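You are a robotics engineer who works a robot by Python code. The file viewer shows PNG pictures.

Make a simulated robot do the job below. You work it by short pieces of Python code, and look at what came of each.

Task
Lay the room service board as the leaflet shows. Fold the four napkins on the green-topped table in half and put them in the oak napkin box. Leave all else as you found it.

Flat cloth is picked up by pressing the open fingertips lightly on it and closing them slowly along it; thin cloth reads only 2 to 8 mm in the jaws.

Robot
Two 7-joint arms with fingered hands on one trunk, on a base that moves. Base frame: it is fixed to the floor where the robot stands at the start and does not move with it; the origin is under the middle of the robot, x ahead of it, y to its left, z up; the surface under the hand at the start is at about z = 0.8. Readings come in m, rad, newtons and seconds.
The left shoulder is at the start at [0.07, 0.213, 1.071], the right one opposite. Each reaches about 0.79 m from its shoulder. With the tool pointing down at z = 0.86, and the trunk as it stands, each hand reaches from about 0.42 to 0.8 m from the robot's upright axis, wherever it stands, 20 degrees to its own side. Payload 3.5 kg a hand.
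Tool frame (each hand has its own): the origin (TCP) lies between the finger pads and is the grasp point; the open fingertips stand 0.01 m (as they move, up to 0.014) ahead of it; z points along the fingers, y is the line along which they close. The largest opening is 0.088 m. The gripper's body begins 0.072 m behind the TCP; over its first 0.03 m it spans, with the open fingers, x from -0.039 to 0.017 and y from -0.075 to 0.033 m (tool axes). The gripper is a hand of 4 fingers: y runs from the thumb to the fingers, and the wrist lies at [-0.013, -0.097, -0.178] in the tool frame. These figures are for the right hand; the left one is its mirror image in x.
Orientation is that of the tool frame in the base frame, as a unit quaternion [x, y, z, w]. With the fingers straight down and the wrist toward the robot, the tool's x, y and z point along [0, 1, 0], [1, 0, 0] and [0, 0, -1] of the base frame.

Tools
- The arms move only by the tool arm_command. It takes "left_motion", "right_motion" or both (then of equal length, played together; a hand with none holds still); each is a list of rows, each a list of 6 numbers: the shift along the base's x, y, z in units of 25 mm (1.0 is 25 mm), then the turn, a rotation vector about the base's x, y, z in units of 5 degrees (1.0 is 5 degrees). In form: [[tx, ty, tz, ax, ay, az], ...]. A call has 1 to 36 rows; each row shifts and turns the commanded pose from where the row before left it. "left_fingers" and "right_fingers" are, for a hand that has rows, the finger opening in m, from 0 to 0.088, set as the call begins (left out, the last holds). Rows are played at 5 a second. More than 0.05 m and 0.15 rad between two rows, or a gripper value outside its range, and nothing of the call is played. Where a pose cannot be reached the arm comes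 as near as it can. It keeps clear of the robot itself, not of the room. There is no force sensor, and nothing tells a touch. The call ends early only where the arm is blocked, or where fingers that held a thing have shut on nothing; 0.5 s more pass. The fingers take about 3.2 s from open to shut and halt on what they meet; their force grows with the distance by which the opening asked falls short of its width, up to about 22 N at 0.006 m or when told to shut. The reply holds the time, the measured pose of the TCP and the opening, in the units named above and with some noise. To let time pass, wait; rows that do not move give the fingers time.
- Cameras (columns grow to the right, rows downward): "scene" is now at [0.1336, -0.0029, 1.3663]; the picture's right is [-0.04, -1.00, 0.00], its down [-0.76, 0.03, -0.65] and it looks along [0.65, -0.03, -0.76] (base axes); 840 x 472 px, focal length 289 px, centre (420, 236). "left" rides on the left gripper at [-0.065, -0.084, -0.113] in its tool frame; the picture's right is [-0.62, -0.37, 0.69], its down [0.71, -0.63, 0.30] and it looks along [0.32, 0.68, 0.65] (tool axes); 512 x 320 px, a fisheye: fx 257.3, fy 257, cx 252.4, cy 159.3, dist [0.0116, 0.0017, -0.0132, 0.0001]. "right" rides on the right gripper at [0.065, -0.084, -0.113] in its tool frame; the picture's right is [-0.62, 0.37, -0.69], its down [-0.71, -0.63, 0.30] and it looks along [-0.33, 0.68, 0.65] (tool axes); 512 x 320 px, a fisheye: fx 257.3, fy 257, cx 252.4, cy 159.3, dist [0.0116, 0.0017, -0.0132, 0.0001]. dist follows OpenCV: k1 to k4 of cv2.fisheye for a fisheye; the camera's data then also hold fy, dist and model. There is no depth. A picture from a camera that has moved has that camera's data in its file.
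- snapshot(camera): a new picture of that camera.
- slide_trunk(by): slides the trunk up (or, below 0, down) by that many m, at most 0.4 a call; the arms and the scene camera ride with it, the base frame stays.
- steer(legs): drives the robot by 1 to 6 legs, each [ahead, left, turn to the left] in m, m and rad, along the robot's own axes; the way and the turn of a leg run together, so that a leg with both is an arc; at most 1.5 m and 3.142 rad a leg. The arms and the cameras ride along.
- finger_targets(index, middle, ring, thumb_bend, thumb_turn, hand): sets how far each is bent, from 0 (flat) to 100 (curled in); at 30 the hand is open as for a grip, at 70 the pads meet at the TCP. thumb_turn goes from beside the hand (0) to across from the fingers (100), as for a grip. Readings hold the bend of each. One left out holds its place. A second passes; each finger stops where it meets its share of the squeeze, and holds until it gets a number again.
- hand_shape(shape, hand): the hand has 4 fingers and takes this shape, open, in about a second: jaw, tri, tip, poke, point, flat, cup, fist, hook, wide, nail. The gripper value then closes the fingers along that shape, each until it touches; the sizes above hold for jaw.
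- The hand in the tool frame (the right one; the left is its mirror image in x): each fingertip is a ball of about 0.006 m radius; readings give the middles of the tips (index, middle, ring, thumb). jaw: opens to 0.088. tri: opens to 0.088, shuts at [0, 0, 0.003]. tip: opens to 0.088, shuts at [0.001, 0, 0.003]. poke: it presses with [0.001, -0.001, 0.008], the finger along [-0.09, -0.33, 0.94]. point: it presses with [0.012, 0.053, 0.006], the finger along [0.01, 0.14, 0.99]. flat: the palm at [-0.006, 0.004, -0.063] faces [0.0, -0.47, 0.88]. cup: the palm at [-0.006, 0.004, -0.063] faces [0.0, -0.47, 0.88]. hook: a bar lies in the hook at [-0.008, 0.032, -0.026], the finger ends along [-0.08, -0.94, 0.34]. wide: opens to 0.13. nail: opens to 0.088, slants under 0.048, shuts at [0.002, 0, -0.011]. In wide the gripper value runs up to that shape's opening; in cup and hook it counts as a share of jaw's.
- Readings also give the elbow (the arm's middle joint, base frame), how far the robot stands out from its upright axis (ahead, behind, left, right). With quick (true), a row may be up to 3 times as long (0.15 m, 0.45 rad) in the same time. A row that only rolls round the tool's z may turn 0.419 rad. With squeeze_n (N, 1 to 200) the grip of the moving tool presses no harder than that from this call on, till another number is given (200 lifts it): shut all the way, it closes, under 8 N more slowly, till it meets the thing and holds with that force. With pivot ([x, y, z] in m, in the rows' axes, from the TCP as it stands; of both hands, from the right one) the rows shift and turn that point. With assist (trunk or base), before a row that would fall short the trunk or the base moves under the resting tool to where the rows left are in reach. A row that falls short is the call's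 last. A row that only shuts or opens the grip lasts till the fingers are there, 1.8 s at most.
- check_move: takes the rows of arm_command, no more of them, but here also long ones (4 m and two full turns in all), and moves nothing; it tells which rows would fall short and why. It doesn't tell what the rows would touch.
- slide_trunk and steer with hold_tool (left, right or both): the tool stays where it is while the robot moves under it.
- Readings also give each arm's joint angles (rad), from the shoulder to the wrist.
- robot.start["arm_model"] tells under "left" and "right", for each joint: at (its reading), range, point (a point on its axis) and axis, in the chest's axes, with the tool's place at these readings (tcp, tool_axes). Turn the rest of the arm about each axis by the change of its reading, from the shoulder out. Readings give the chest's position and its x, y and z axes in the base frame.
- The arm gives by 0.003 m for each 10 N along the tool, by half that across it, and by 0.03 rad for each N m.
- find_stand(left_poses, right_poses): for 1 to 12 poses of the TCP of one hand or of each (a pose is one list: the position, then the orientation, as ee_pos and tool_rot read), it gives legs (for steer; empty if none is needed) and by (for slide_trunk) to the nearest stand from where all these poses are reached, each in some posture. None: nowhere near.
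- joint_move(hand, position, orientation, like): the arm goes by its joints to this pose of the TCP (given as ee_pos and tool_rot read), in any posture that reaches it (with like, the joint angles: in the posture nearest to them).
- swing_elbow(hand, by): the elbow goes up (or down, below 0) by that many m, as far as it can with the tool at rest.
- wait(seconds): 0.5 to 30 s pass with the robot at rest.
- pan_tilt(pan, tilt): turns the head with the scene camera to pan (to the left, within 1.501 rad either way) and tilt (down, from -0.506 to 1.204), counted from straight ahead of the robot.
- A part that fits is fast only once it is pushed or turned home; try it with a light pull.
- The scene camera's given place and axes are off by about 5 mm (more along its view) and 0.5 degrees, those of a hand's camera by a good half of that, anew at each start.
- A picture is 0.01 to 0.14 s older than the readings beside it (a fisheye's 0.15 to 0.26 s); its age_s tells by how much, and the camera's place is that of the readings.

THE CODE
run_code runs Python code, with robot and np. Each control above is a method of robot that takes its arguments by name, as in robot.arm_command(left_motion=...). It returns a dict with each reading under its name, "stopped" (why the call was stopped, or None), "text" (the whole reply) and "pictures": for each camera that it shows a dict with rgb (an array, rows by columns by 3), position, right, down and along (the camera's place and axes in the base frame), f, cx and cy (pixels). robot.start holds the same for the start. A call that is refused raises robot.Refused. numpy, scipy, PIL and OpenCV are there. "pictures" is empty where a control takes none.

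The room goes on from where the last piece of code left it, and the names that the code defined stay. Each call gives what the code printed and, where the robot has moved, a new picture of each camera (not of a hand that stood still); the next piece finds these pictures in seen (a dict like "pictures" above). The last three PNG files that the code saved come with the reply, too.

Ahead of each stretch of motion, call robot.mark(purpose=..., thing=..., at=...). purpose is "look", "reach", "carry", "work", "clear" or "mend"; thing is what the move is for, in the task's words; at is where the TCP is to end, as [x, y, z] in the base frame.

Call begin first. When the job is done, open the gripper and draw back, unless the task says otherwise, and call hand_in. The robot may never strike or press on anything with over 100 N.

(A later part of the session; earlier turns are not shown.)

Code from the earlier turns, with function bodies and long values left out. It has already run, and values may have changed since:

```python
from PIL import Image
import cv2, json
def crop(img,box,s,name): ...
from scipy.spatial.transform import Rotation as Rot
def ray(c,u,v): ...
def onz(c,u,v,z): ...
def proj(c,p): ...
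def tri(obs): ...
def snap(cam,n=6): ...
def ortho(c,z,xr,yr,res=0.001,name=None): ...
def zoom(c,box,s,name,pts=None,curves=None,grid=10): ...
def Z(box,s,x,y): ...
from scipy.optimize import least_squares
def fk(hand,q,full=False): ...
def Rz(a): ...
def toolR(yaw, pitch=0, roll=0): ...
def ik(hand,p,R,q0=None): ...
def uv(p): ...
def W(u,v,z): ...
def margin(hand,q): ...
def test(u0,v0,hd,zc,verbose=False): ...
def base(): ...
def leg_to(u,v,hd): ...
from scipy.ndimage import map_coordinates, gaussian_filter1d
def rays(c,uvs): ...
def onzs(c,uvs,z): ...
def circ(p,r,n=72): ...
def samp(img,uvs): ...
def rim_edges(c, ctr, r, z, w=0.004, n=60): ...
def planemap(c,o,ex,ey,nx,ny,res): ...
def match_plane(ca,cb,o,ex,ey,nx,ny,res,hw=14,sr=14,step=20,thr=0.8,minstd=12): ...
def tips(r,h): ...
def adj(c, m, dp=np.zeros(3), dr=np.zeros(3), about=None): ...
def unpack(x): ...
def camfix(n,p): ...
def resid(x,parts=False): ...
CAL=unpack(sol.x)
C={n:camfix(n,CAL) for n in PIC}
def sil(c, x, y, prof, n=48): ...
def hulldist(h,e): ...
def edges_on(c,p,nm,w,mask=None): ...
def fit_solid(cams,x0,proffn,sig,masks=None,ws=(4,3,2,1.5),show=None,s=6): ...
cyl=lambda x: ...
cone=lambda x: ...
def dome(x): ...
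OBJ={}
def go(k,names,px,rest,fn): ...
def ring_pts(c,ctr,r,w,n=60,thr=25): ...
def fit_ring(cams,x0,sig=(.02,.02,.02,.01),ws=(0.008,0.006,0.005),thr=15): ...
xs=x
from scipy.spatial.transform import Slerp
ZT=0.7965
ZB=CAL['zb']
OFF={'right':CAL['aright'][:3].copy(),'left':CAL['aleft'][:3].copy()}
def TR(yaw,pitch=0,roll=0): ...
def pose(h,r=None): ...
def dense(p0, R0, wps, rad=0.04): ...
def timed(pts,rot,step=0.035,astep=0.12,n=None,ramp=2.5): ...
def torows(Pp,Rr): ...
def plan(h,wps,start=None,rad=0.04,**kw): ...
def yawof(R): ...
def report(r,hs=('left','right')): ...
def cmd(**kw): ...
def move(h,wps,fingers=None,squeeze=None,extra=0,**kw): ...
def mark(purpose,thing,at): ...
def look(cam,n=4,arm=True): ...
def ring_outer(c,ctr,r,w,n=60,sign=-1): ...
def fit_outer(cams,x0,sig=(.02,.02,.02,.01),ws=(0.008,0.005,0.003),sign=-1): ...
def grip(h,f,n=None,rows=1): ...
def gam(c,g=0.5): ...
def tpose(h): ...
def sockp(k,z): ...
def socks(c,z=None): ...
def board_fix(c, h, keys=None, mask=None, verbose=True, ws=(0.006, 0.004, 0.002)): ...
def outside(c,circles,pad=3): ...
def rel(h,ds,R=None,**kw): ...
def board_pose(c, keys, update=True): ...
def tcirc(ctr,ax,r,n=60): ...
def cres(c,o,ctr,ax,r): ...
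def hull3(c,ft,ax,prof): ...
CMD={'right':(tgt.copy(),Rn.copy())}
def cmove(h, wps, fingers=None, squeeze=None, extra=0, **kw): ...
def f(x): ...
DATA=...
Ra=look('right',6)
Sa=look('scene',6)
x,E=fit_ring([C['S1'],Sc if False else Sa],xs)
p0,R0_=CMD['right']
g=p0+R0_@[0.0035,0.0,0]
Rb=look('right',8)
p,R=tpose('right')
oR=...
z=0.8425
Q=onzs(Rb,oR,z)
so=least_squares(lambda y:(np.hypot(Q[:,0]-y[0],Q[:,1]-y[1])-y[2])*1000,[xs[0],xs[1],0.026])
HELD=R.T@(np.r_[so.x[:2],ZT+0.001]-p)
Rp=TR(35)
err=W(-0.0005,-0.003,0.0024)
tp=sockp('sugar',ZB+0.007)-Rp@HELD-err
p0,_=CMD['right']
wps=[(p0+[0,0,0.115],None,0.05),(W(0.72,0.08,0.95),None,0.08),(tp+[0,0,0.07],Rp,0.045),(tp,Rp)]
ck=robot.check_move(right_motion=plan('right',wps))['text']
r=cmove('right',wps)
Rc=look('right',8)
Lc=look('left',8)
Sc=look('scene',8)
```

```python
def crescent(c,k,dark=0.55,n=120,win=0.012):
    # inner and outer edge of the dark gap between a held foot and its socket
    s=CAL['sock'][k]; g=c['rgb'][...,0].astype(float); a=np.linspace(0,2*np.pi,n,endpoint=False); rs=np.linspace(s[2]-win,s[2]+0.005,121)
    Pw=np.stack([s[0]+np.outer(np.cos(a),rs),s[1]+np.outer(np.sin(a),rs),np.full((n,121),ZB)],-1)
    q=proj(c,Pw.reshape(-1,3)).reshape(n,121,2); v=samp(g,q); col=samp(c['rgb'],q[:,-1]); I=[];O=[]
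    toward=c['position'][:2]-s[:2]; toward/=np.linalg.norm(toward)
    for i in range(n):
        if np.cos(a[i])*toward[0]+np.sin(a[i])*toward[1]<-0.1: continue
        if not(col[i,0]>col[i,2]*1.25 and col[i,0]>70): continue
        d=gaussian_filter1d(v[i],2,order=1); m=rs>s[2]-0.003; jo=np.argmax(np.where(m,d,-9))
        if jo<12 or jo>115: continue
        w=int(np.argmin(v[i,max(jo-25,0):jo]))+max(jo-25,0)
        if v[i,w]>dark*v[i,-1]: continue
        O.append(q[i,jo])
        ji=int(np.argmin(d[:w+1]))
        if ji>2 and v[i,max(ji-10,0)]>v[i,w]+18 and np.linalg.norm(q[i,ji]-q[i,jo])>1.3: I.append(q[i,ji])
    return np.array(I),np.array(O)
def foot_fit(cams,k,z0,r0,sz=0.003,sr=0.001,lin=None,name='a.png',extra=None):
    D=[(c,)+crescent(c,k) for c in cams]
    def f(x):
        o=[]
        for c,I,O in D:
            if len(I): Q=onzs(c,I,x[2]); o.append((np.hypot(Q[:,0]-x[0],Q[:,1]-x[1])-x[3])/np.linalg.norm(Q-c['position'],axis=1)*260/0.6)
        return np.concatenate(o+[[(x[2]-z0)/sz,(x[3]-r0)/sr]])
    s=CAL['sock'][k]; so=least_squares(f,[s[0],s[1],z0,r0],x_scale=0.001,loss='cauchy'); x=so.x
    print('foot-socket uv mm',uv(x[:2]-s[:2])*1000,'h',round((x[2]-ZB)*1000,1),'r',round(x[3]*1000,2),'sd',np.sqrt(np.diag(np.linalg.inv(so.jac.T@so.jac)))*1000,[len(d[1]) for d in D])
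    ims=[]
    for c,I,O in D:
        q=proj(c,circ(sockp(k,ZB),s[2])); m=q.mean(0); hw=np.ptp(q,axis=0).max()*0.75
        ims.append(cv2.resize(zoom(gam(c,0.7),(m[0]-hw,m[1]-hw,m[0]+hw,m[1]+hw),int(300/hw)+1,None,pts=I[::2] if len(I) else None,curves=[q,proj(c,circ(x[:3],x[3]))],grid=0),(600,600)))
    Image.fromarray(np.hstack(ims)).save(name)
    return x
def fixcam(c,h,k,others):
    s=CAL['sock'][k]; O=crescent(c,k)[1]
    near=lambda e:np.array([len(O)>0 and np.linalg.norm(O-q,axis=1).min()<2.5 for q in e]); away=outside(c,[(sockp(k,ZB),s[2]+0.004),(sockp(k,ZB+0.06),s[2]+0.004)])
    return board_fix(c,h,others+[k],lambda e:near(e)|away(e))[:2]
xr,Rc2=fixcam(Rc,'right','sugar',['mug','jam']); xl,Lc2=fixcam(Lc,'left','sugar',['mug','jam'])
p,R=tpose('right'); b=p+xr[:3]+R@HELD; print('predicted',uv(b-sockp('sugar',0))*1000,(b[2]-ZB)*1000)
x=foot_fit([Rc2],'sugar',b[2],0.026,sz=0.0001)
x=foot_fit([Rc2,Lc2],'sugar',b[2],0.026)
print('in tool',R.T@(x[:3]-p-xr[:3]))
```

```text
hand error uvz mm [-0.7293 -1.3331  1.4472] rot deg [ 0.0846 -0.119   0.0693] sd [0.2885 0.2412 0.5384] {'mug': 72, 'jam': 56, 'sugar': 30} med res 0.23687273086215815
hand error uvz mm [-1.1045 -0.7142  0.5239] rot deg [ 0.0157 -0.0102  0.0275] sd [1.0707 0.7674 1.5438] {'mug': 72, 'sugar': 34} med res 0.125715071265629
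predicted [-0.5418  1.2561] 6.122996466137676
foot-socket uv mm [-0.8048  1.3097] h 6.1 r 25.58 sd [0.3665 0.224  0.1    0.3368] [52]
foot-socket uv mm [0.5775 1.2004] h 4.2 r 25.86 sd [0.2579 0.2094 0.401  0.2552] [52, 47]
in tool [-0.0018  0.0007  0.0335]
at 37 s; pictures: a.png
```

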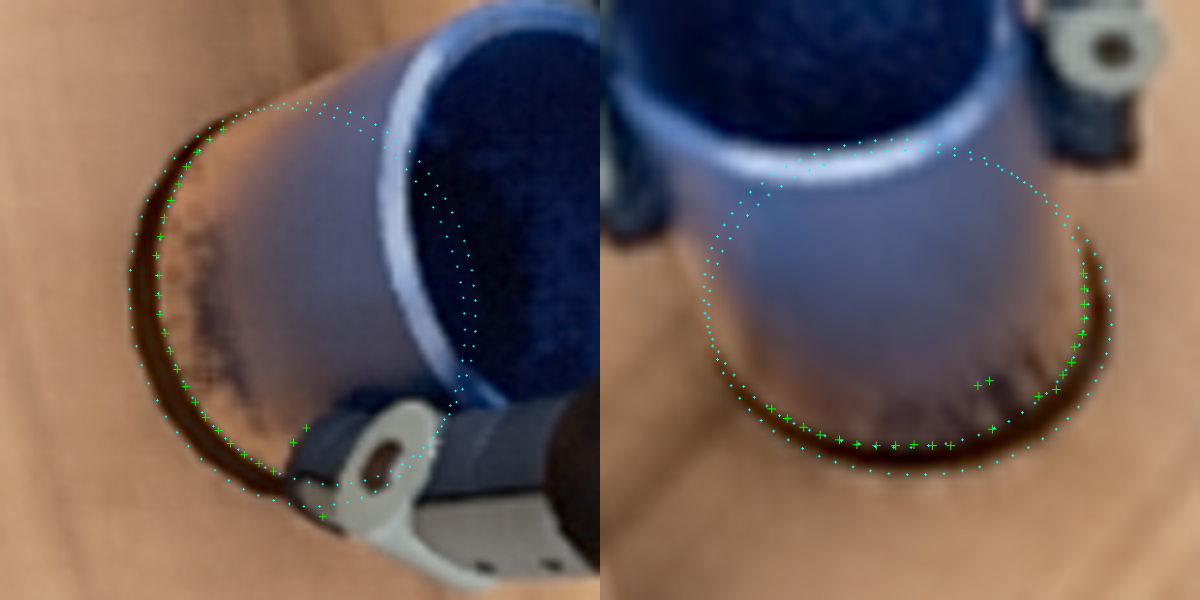

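```python
DATA['right'].append((r['right_joint angles'],xr[:3],base()[2]))
def seat(h,du,dv,down):
    p0,R0_=CMD[h]; d=W(du,dv,0)
    z=[0.1,0.25]+list(np.linspace(0.25,1,4)[1:]); lat=[0.7,1,1,1,1]
    Pp=np.array([np.zeros(3)]+[d*a+[0,0,-down*b] for a,b in zip(lat,z)])
    r=cmd(**{h+'_motion':np.hstack([np.diff(Pp,axis=0)/0.025,np.zeros((5,3))]).tolist()})
    CMD[h]=(p0+Pp[-1],R0_); q=tpose(h)[0]-CMD[h][0]; print('lag uvz mm',np.r_[uv(q),q[2]]*1000); return r
r=seat('right',-0.0001,-0.0012,0.0125)
Rg=look('right',6);Lg=look('left',6);Sg=look('scene',6)
board_pose(Sg,['salt','pep','mug','jam','honey','plum'])
Image.fromarray(np.hstack([zoom(gam(Rg,0.7),(150,140,310,280),6,None),zoom(gam(Lg,0.7),(395,0,485,84),10,None)])).save('a.png')
```

```text
t 38.5 stopped None
right uvz [0.6994 0.3428 0.8375] yaw 35.0 tilt 0.4 gap 0.0429 q [2.154, -0.058, 0.571, 1.723, 0.223, 0.138, -0.414]
lag uvz mm [-0.2248 -0.3833 -0.1282]
board turn deg -2.01 res mm 0.36880056285182317
{'cream': [7.2, -3.3], 'plum': [-1.6, 0.7]}
at 39 s; pictures: scene, right, a.png
```

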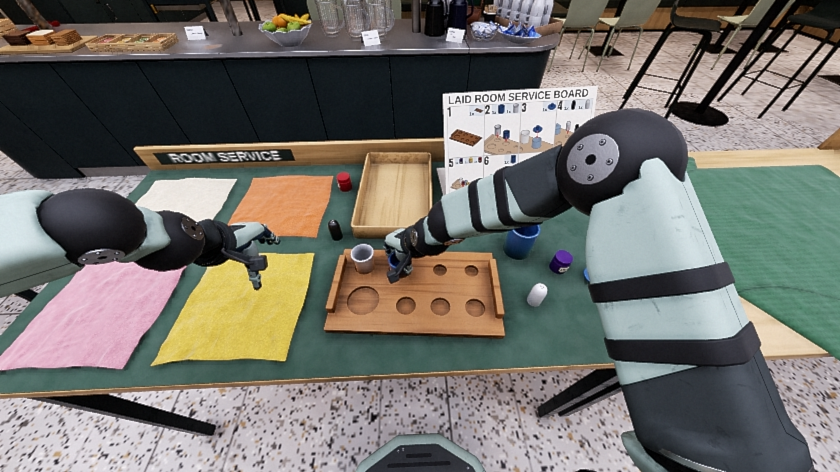

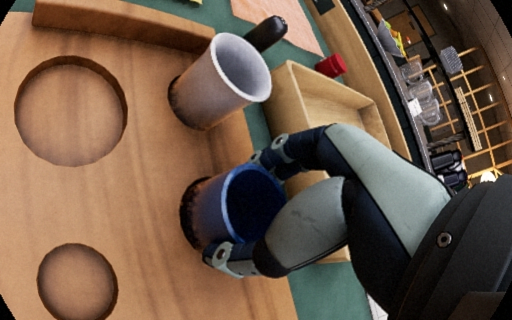

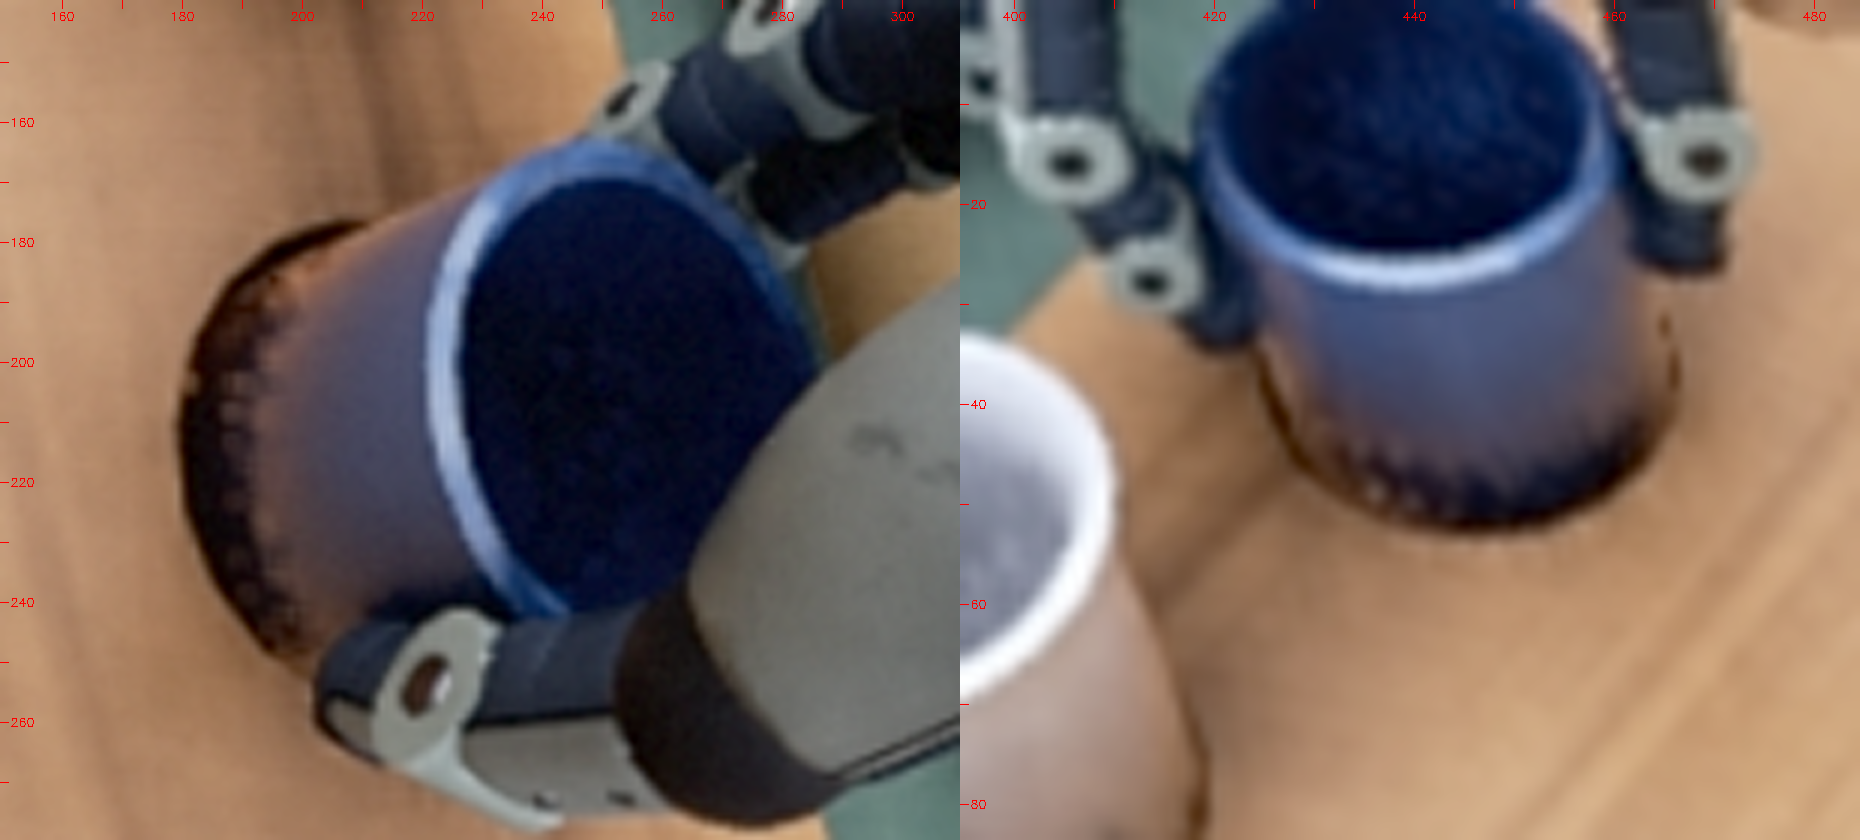

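```python
p0,R0_=CMD['right']
mark('clear','blue sugar bowl',p0+[0,0,0.06])
r=grip('right',0.066)
LID=W(0.6675,-0.1263,0)
mark('reach','sugar bowl lid',LID+[0,0,0.817])
g=LID+W(0,0.002,0.848)
wps=[(p0+[0,0,0.075],R0_,0.035),(W(0.675,0.06,0.93),None,0.1),(g+[0,0,0.06],TR(10),0.045),(g,TR(10))]
print(robot.check_move(right_motion=plan('right',wps))['text'])
r=cmove('right',wps[:],fingers=0.066) if False else None
rows=plan('right',wps,start=(p0-OFF['right'],R0_)); print(len(rows))
Pp=p0+np.cumsum(np.array(rows)[:,:3],0)*0.025; print(np.array([np.r_[uv(q),q[2]] for q in Pp])[:6])
```

```text
t 40.1 stopped None
right uvz [0.6993 0.3427 0.8379] yaw 35.0 tilt 0.4 gap 0.0673 q [2.154, -0.058, 0.571, 1.723, 0.223, 0.138, -0.414]
[[0.0079, 0.0387, 0.0042], [-0.0078, 0.0392, 0.0038], [-0.0209, -0.006, -0.0466], [-0.0002, -0.0398, 0.0017]] [40.0, 40.0, 96.0, 40.0, 99.0]
every row is in reach
right fingertips at the last pose, as now bent (base frame): [[0.617, -0.358, 0.842], [0.614, -0.373, 0.842], [0.567, -0.378, 0.893], [0.538, -0.35, 0.844]]
19
[[0.6996 0.3432 0.8446]
 [0.6996 0.3432 0.8655]
 [0.6991 0.3381 0.8995]
 [0.6966 0.3085 0.9148]
 [0.6936 0.2738 0.9169]
 [0.6906 0.2392 0.919 ]]
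at 40 s; pictures: scene, right
```

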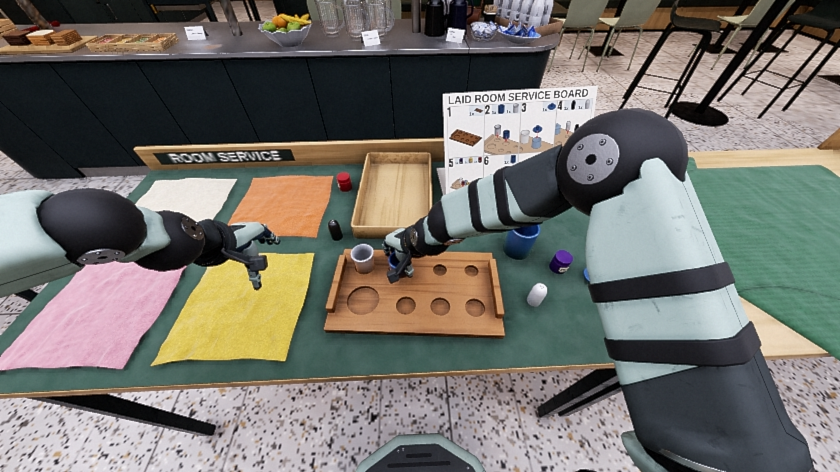

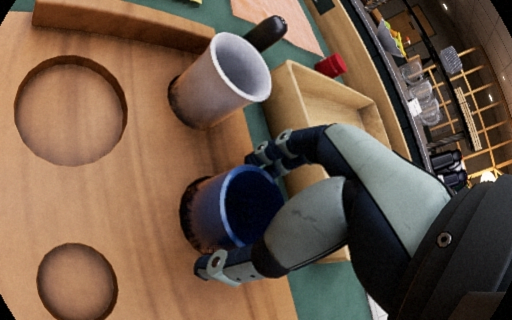

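```python
r=cmove('right',wps)
Ra=look('right',8);Sa=look('scene',8)
zoom(Ra,(110,130,290,310),6,'a.png',curves=[proj(Ra,circ(LID+[0,0,0.8044],0.027)),proj(Ra,circ(LID+[0,0,0.8198],0.008))])
zoom(Sa,(570,230,640,300),12,'b.png',pts=proj(Sa,tips(r,'right')+OFF['right']),curves=[proj(Sa,circ(LID+[0,0,0.8044],0.027,30))])
```

```text
t 44.3 stopped None
right uvz [ 0.6672 -0.1264  0.8482] yaw 9.9 tilt 0.4 gap 0.0669 q [2.588, 0.955, -0.166, 1.752, 0.086, -0.12, -1.094]
at 44 s; pictures: scene, right, a.png, b.png
```

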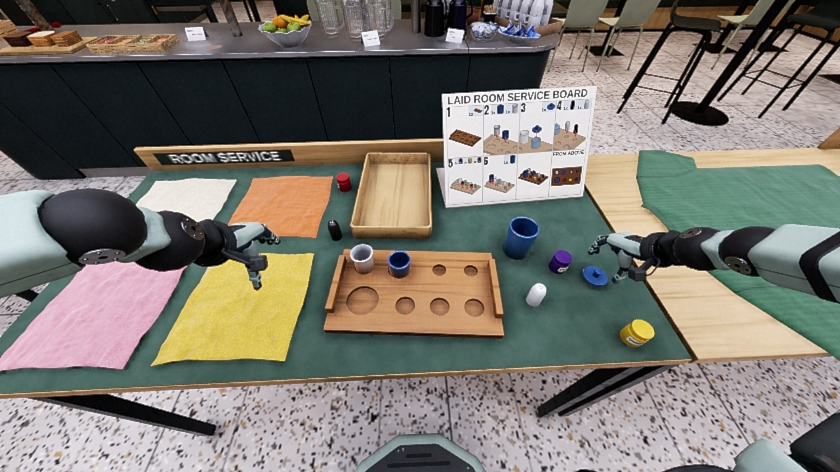

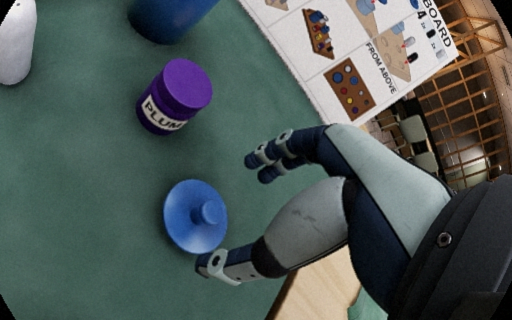

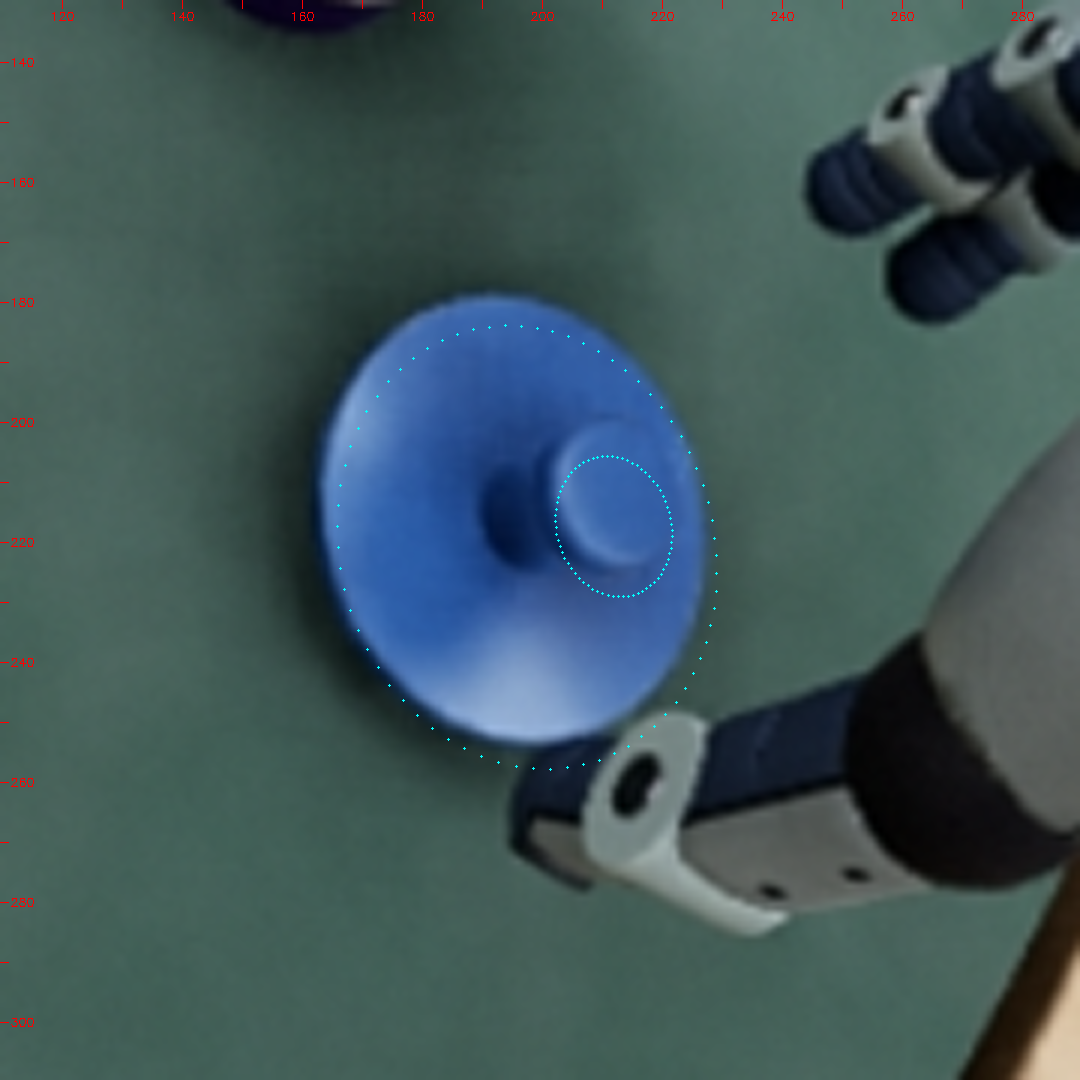

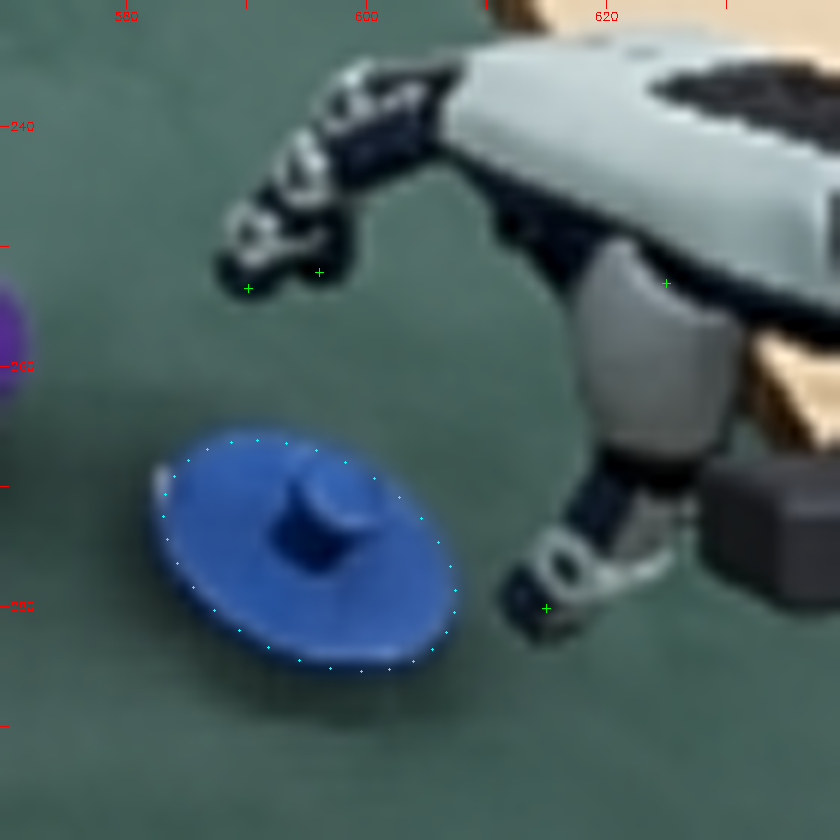

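```python
def cfit(c,pts,z):
    Q=onzs(c,pts,z); m=Q.mean(0); so=least_squares(lambda y:(np.hypot(Q[:,0]-y[0],Q[:,1]-y[1])-y[2])*1000,[m[0],m[1],0.02]); return np.r_[so.x[:2],z],so.x[2],np.abs(so.fun).max()
p,R=tpose('right')
dR=[Z((110,130),6,*q) for q in [(320,480),(340,395),(400,322),(490,293),(570,312),(640,370),(685,450),(705,545),(695,630),(655,698),(600,735),(530,745),(450,722),(380,660),(335,570)]]
kR=[Z((110,130),6,*q) for q in [(550,490),(565,440),(610,415),(655,440),(678,500),(665,548),(620,570),(575,545)]]
dS=[Z((570,230),12,*q) for q in [(155,500),(185,448),(255,427),(340,445),(410,495),(452,560),(458,620),(420,658),(350,668),(270,645),(195,590)]]
kS=[Z((570,230),12,*q) for q in [(298,480),(320,458),(360,470),(383,505),(365,528),(325,520)]]
for z in [0.803,0.805,0.807]:
    a=cfit(Ra,dR,z);b=cfit(Sa,dS,z); print(z,'hand',uv(a[0]),round(a[1],4),R.T@(a[0]-p),'scene',uv(b[0]),round(b[1],4))
for z in [0.820,0.823,0.826]:
    a=cfit(Ra,kR,z);b=cfit(Sa,kS,z); print(z,'hand',uv(a[0]),round(a[1],4),R.T@(a[0]-p),'scene',uv(b[0]),round(b[1],4))
for z in [0.841,0.843,0.845]:
    x3,E3=fit_outer([Ra],np.r_[W(0.6995,-0.0425,z),0.0186],sig=(.02,.02,.00001,.01),ws=(0.005,0.003,0.002)); print('plum',z,uv(x3),x3[3],len(E3[0]))
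```

```text
0.803 hand [ 0.6693 -0.1233] 0.0276 [0.0026 0.0029 0.0452] scene [ 0.6702 -0.128 ] 0.0283
0.805 hand [ 0.6681 -0.1227] 0.0273 [0.0034 0.0018 0.0432] scene [ 0.669  -0.1265] 0.0282
0.807 hand [ 0.6669 -0.1221] 0.0269 [0.0042 0.0007 0.0412] scene [ 0.6677 -0.125 ] 0.0281
0.82 hand [ 0.6703 -0.1237] 0.0088 [0.002  0.0037 0.0282] scene [ 0.6711 -0.1271] 0.0081
0.823 hand [ 0.6683 -0.1227] 0.0086 [0.0034 0.0019 0.0252] scene [ 0.6692 -0.1248] 0.008
0.826 hand [ 0.6663 -0.1217] 0.0084 [0.0048 0.0001 0.0222] scene [ 0.6673 -0.1226] 0.008
plum 0.841 [ 0.7014 -0.0435] 0.01953445659120024 43
plum 0.843 [ 0.6993 -0.044 ] 0.019205950995985436 43
plum 0.845 [ 0.6971 -0.0445] 0.01879974149916248 43
at 44 s; pictures: none, as the robot has not moved
```

```python
p0,R0_=CMD['right']; g=p+R@[0.0038,-0.0005,0]+[0,0,-0.0275]
mark('reach','sugar bowl lid',g)
r=cmove('right',[(g,R0_)],fingers=0.0,squeeze=10,n=4,extra=7); print(r['right_fingertips'])
Rb=look('right',8)
zoom(gam(Rb,0.7),(160,140,310,280),7,'a.png')
```

```text
t 47.7 stopped None
right uvz [ 0.6659 -0.1236  0.821 ] yaw 9.9 tilt 0.4 gap 0.0053 q [2.484, 0.974, -0.127, 1.738, 0.044, -0.073, -1.11]
[[0.0067, 0.0086, 0.003], [-0.0081, -0.0008, 0.0026], [-0.0211, -0.0059, -0.0527], [0.0, -0.011, 0.0024]]
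at 48 s; pictures: scene, right, a.png
```

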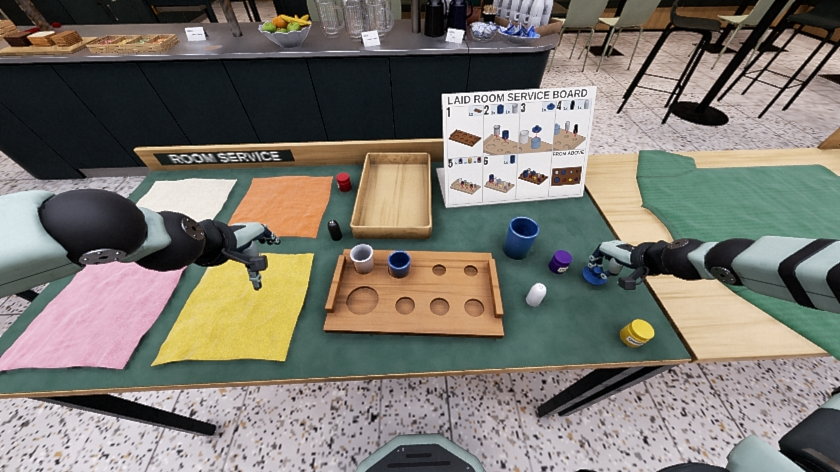

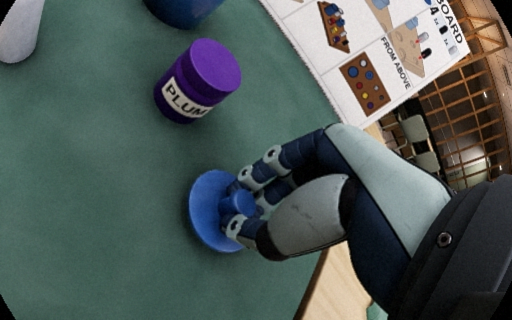

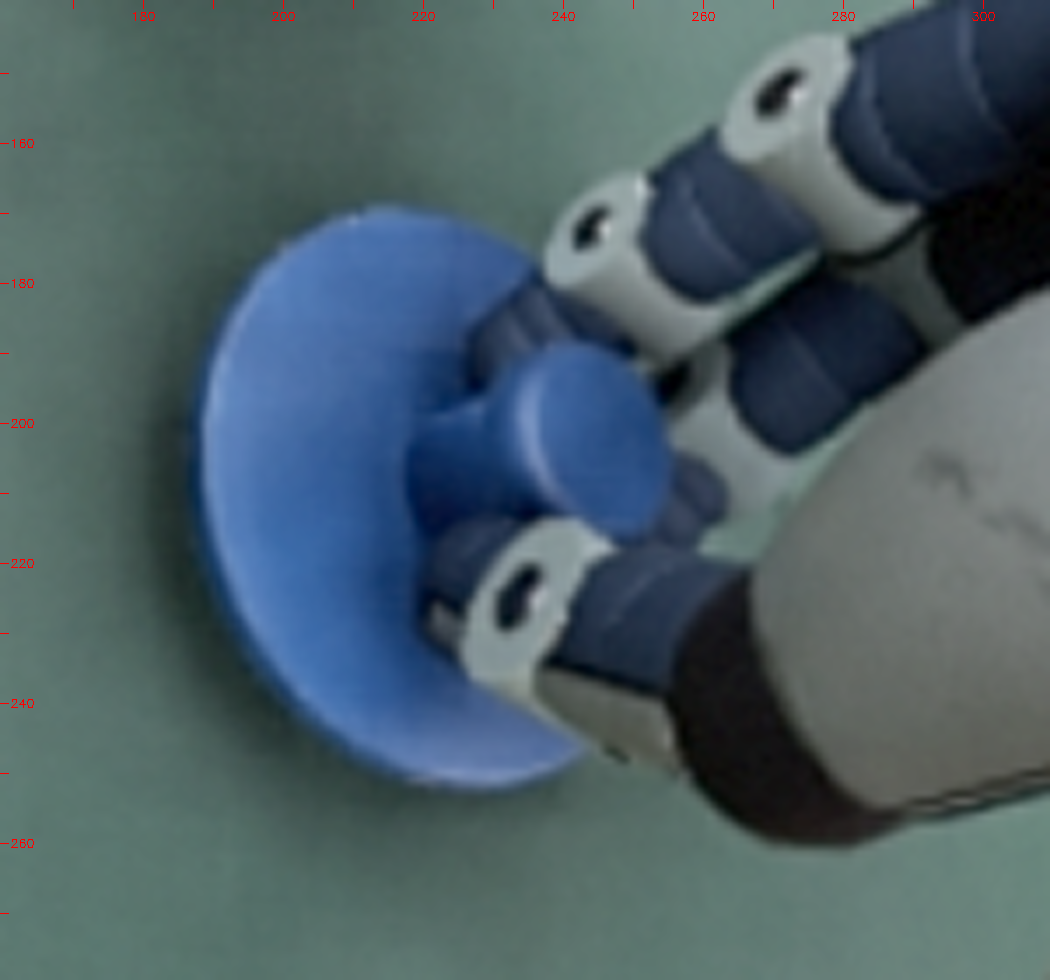

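```python
p,R=tpose('right')
dR=[Z((160,140),7,*q) for q in [(200,450),(212,360),(255,278),(320,222),(390,205),(460,218),(520,255),(215,555),(260,660),(330,738),(400,775),(470,788),(540,775),(580,750)]]
kR=[Z((160,140),7,*q) for q in [(520,410),(535,362),(580,342),(630,365),(665,420),(672,480),(650,528),(610,535),(560,500)]]
a=cfit(Rb,dR,0.806); print(uv(a[0]),a[1:],R.T@(a[0]-p)); HELD=R.T@(a[0]-p)
a=cfit(Rb,kR,0.824); print(uv(a[0]),a[1:],R.T@(a[0]-p))
Ls=look('left',8);Ss=look('scene',8)
board_pose(Ss,['salt','pep','mug','jam','honey','plum'])
xl,Ls2=fixcam(Ls,'left','sugar',['mug','jam'])
x,E=fit_ring([Ls2,Ss],np.r_[sockp('sugar',0.852),0.0248],ws=(0.005,0.004,0.004)); print('bowl rim',uv(x[:2]-sockp('sugar',0)[:2])*1000,x[2:],[len(e) for e in E]); BOWL=x
x,E=fit_outer([Ls2,Ss],np.r_[sockp('cream',0.870),0.0247],ws=(0.004,0.003,0.003)); print('cream rim',uv(x[:2]-sockp('cream',0)[:2])*1000,x[2:],[len(e) for e in E])
zoom(Ls2,(350,0,490,105),8,'a.png',curves=[proj(Ls2,circ(BOWL[:3],BOWL[3])),proj(Ls2,circ(x[:3],x[3]))])
```

```text
[ 0.6685 -0.1215] (np.float64(0.026891196461756174), np.float64(0.8559656042538277)) [0.0016 0.003  0.015 ]
[ 0.6708 -0.1213] (np.float64(0.008471322461433079), np.float64(0.872168736644135)) [ 0.0014  0.0052 -0.003 ]
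board turn deg -2.05 res mm 0.27482932745401256
{'cream': [7.3, -3.4], 'plum': [-1.6, 0.7]}
hand error uvz mm [-0.7911 -0.8746  0.199 ] rot deg [ 0.047   0.0153 -0.02  ] sd [1.0568 0.7797 1.56  ] {'mug': 72, 'sugar': 37} med res 0.15957108114710414
bowl rim [-0.2392 -1.296 ] [0.852  0.0241] [30, 35]
cream rim [ 0.0094 -1.0621] [0.8663 0.0257] [60, 60]
at 48 s; pictures: a.png
```

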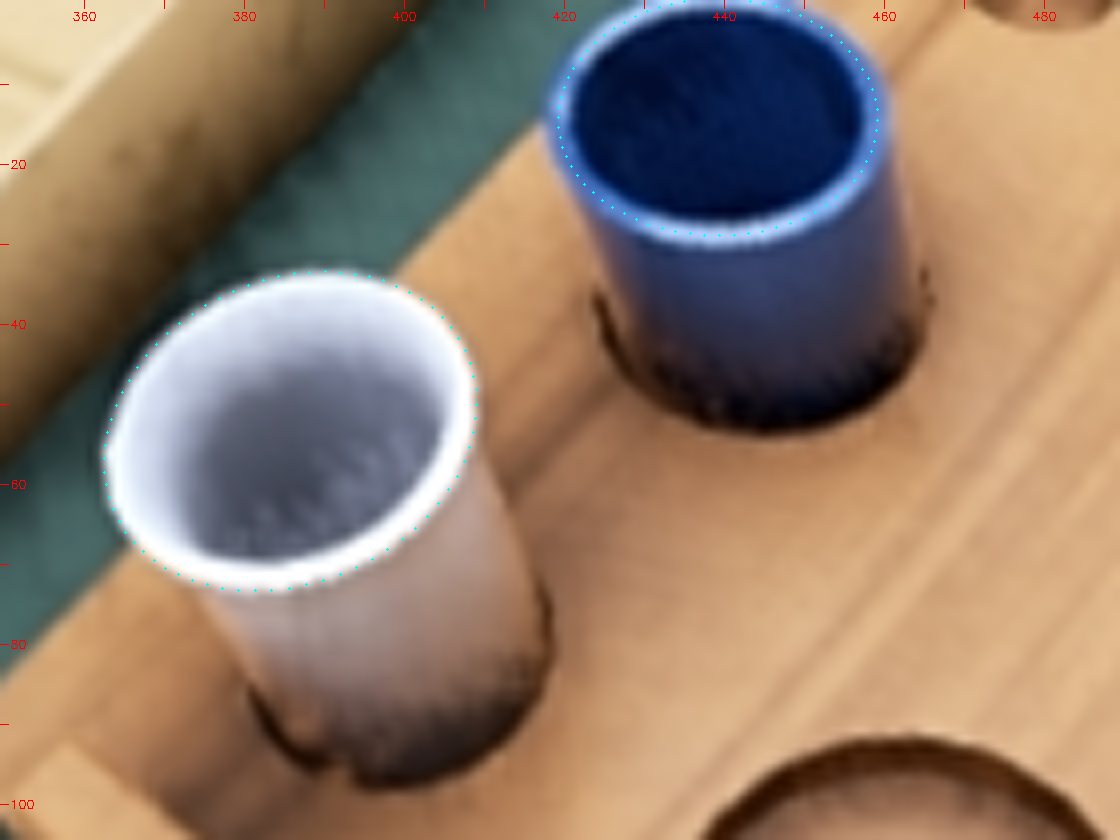

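```python
Rp=TR(35); err=W(-0.0007,-0.0013,0.0014); BC=sockp('sugar',0)+W(-0.0002,-0.0009,0)
tp=BC+[0,0,0.868]-Rp@HELD-err
p0,_=CMD['right']
wps=[(p0+[0,0,0.09],None,0.05),(W(0.675,0.06,0.93),None,0.08),(tp+[0,0,0.045],Rp,0.035),(tp,Rp)]
mark('carry','sugar bowl lid',tp+[0,0,-0.012])
r=cmove('right',wps); print(r['right_fingertips'])
Rc=look('right',8);Lc=look('left',8);Sc=look('scene',8)
Image.fromarray(np.hstack([zoom(gam(Rc,0.7),(150,140,310,280),6,None),zoom(gam(Lc,0.7),(395,0,485,84),10,None)])).save('a.png');zoom(Sc,(370,225,430,285),14,'b.png')
```

```text
t 52.6 stopped None
right uvz [0.6982 0.337  0.8815] yaw 34.9 tilt 0.2 gap 0.0046 q [2.267, -0.016, 0.597, 1.772, 0.241, 0.065, -0.398]
[[0.0067, 0.0086, 0.003], [-0.0075, -0.0015, 0.0035], [-0.0205, -0.0032, -0.0551], [0.0, -0.011, 0.0024]]
at 53 s; pictures: scene, right, a.png, b.png
```

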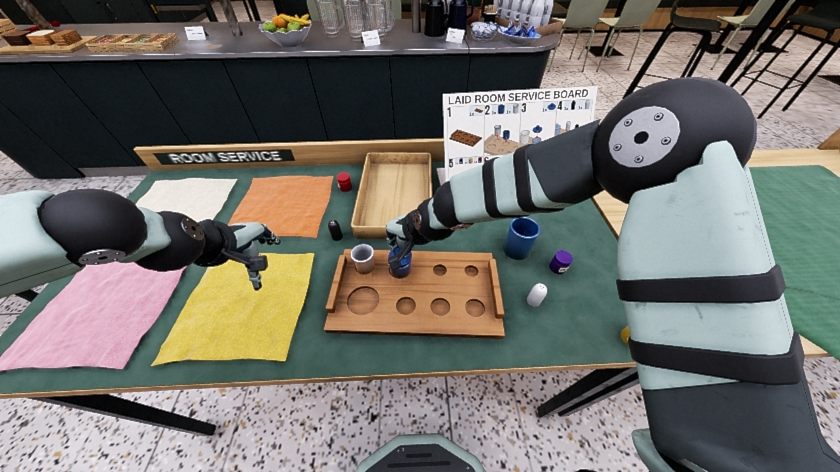

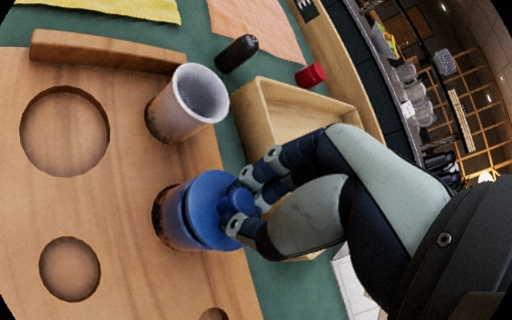

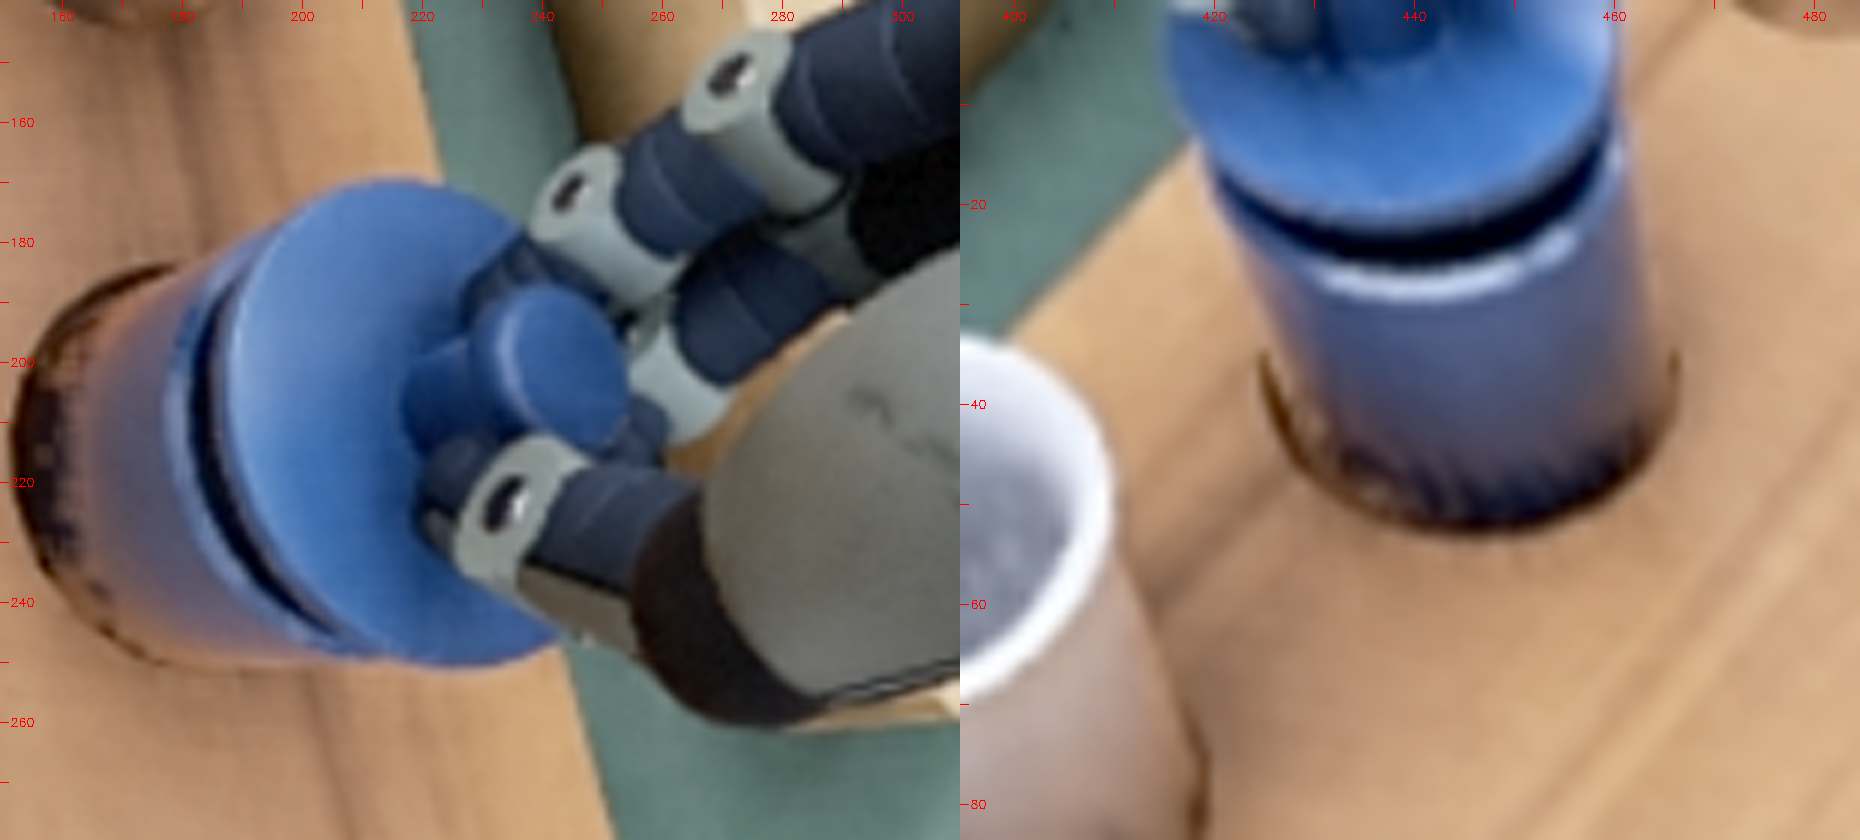

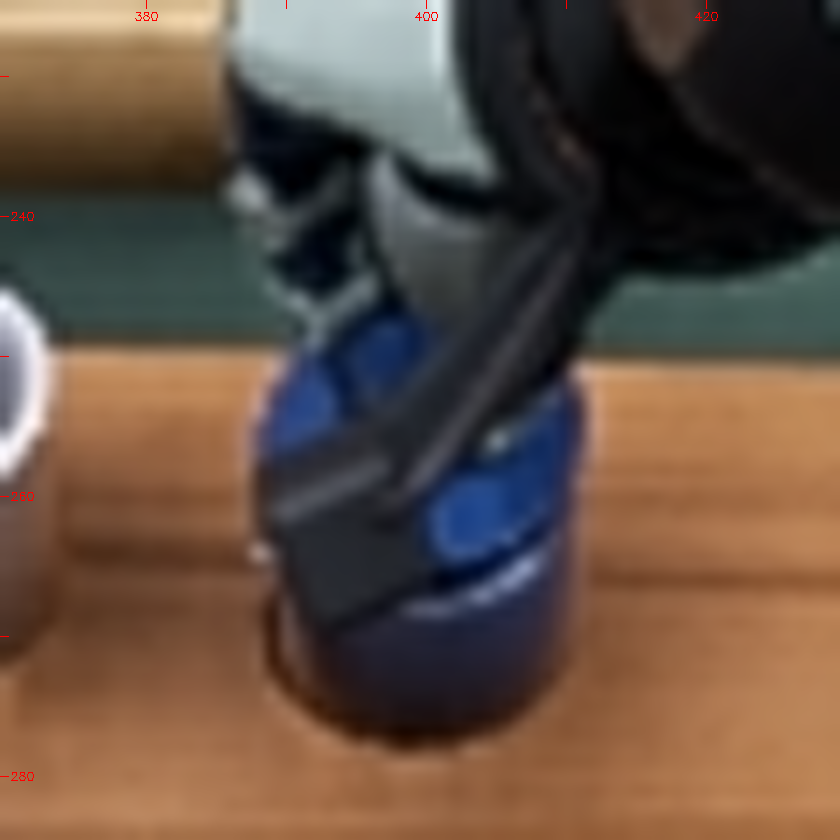

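```python
xr,Rc2=fixcam(Rc,'right','sugar',['mug','jam']); xl,Lc2=fixcam(Lc,'left','sugar',['mug','jam'])
ZL=lambda a,b:Z((395,0),10,a-960,b)
dR=[Z((150,140),6,*q) for q in [(228,385),(240,305),(275,238),(330,192),(390,176),(455,188),(510,220),(240,470),(278,560),(335,630),(395,660),(460,669),(520,660),(555,645)]]
kR=[Z((150,140),6,*q) for q in [(498,345),(510,305),(548,284),(592,305),(622,350),(627,405),(608,445),(570,440),(525,405)]]
dL=[ZL(*q) for q in [(1165,45),(1185,115),(1240,180),(1310,212),(1390,220),(1470,205),(1545,165),(1600,105),(1615,40)]]
bR_=[Z((150,140),6,*q) for q in [(165,405),(175,325),(205,270),(175,490),(210,570),(265,630)]]
bL_=[ZL(*q) for q in [(1215,200),(1260,252),(1330,288),(1410,299),(1490,287),(1560,252),(1610,195)]]
def f(x):
    a=np.r_[x[3:5],1];a/=np.linalg.norm(a)
    return np.r_[cres(Rc2,dR,x[:3],a,x[5]),cres(Lc2,dL,x[:3],a,x[5]),cres(Rc2,kR,x[:3]+a*x[6],a,x[7]),(x[6]-0.018)/0.001,(x[5]-0.027)/0.0005]
so=least_squares(f,np.r_[BC[:2],0.868,0,0,0.027,0.018,0.0085],x_scale=[.001]*3+[.02,.02,.001,.001,.001]); x=so.x; ax=np.r_[x[3:5],1];ax/=np.linalg.norm(ax)
print('lid',uv(x[:2]-sockp('sugar',0)[:2])*1000,x[2],'lean',np.degrees(uv(ax)),x[5:],np.abs(so.fun).max(),np.sqrt(np.diag(np.linalg.inv(so.jac.T@so.jac)))*0.5)
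sb=least_squares(lambda y:np.r_[cres(Rc2,bR_,y[:3],np.array([0,0,1.]),y[3]),cres(Lc2,bL_,y[:3],np.array([0,0,1.]),y[3]),(y[3]-0.026)/0.0003],np.r_[BC[:2],0.852,0.026],x_scale=0.001); y=sb.x
print('bowl',uv(y[:2]-sockp('sugar',0)[:2])*1000,y[2:],np.abs(sb.fun).max())
p,R=tpose('right'); print(R.T@(x[:3]-p-xr[:3]),R.T@ax)
ims=[cv2.resize(zoom(c,bx,s,None,curves=[proj(c,tcirc(x[:3],ax,x[5])),proj(c,circ(y[:3],y[3]))]),(600,560)) for c,bx,s in [(Rc2,(150,150,280,270),5),(Lc2,(405,0,475,65),8.7),(Sc,(378,240,422,281),15.5)]]
Image.fromarray(np.hstack(ims)).save('a.png')
```

```text
hand error uvz mm [-0.9136 -1.8293  1.2136] rot deg [ 0.0751 -0.1275  0.0753] sd [0.533  0.3821 0.6306] {'mug': 72, 'jam': 72, 'sugar': 31} med res 0.1588389446547353
hand error uvz mm [-0.8224 -0.8992  0.4999] rot deg [ 0.0039  0.0038 -0.0057] sd [1.049  0.7618 1.5334] {'mug': 72, 'sugar': 41} med res 0.15904461782601134
lid [-0.631  -1.9048] 0.8678434470968355 lean [-0.011   5.3019] [0.0271 0.0193 0.0081] 1.8508906161879841 [0.0003 0.0002 0.0004 0.0111 0.0097 0.0001 0.0002 0.0001]
bowl [-0.6599 -1.2065] [0.8529 0.0261] 0.7988035084585206
[0.0017 0.0033 0.0149] [ 0.0736  0.0496 -0.9961]
at 53 s; pictures: a.png
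```

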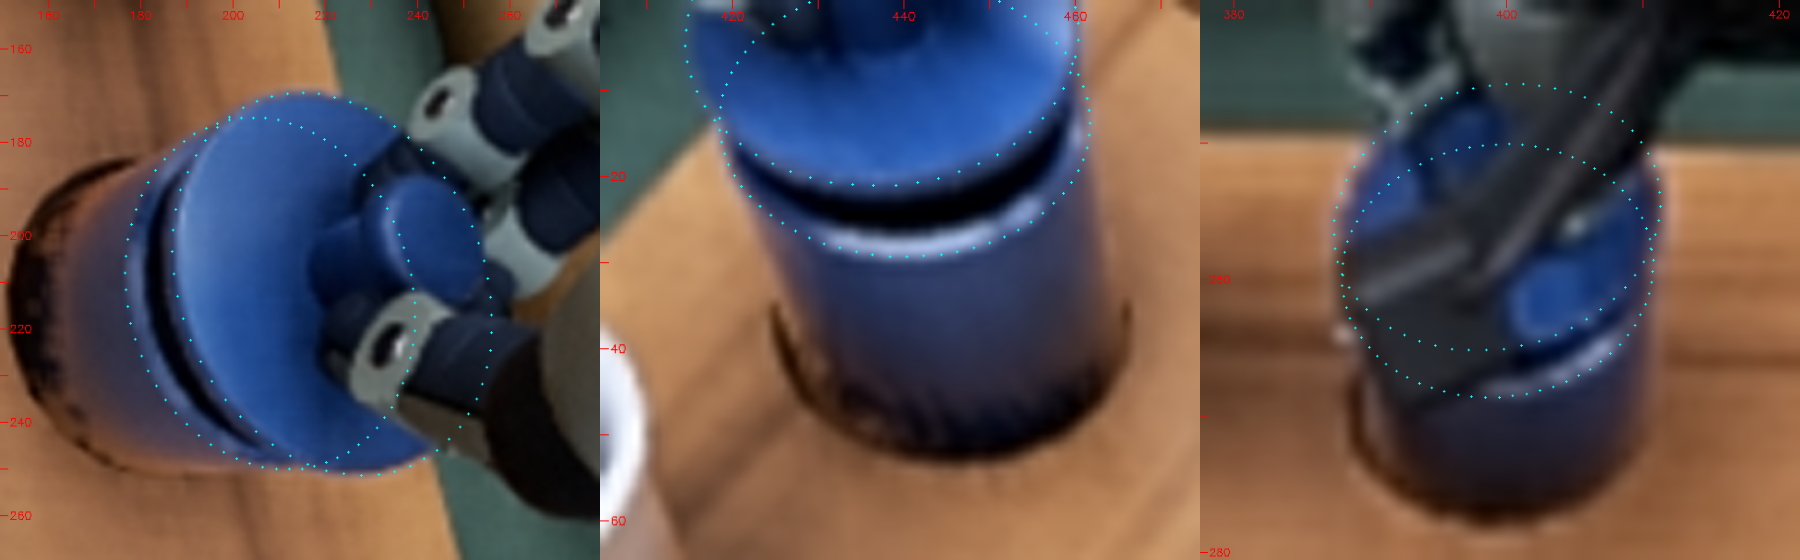

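```python
HELD=R.T@(x[:3]-p-xr[:3])
rv=np.cross(ax,[0,0,1]); rv=rv/np.linalg.norm(rv)*np.arccos(ax[2]); Rn=Rot.from_rotvec(rv).as_matrix()@R
t1=np.r_[y[:2],0.865]-Rn@HELD-xr[:3]; t2=t1+[0,0,-0.0088]
p0,R0_=CMD['right']; sl=Slerp([0,1],Rot.from_matrix([R0_,Rn]))
Pp=np.array([p0,p0+(t1-p0)*0.4,p0+(t1-p0)*0.85,t1+[0,0,-0.001],t1+[0,0,-0.0035],t1+[0,0,-0.0065],t2]); Rr=sl([0,0.4,0.85,1,1,1,1])
r=cmd(right_motion=torows(Pp,Rr)); CMD['right']=(t2,Rn); q=tpose('right')[0]-t2; print('lag',np.r_[uv(q),q[2]]*1000,r['right_fingertips'])
Rg=look('right',6);Lg=look('left',6)
Image.fromarray(np.hstack([zoom(gam(Rg,0.7),(150,140,310,280),6,None),zoom(gam(Lg,0.7),(395,0,485,84),10,None)])).save('a.png')
```

```text
t 54.1 stopped None
right uvz [0.6983 0.3356 0.8697] yaw 34.9 tilt 5.0 gap 0.0038 q [2.215, 0.049, 0.578, 1.791, 0.155, 0.127, -0.438]
lag [ 0.12   -0.6908  0.2035] [[0.0067, 0.0086, 0.003], [-0.0081, -0.0002, 0.003], [-0.0205, -0.0032, -0.0551], [0.0, -0.011, 0.0024]]
at 54 s; pictures: scene, right, a.png
```

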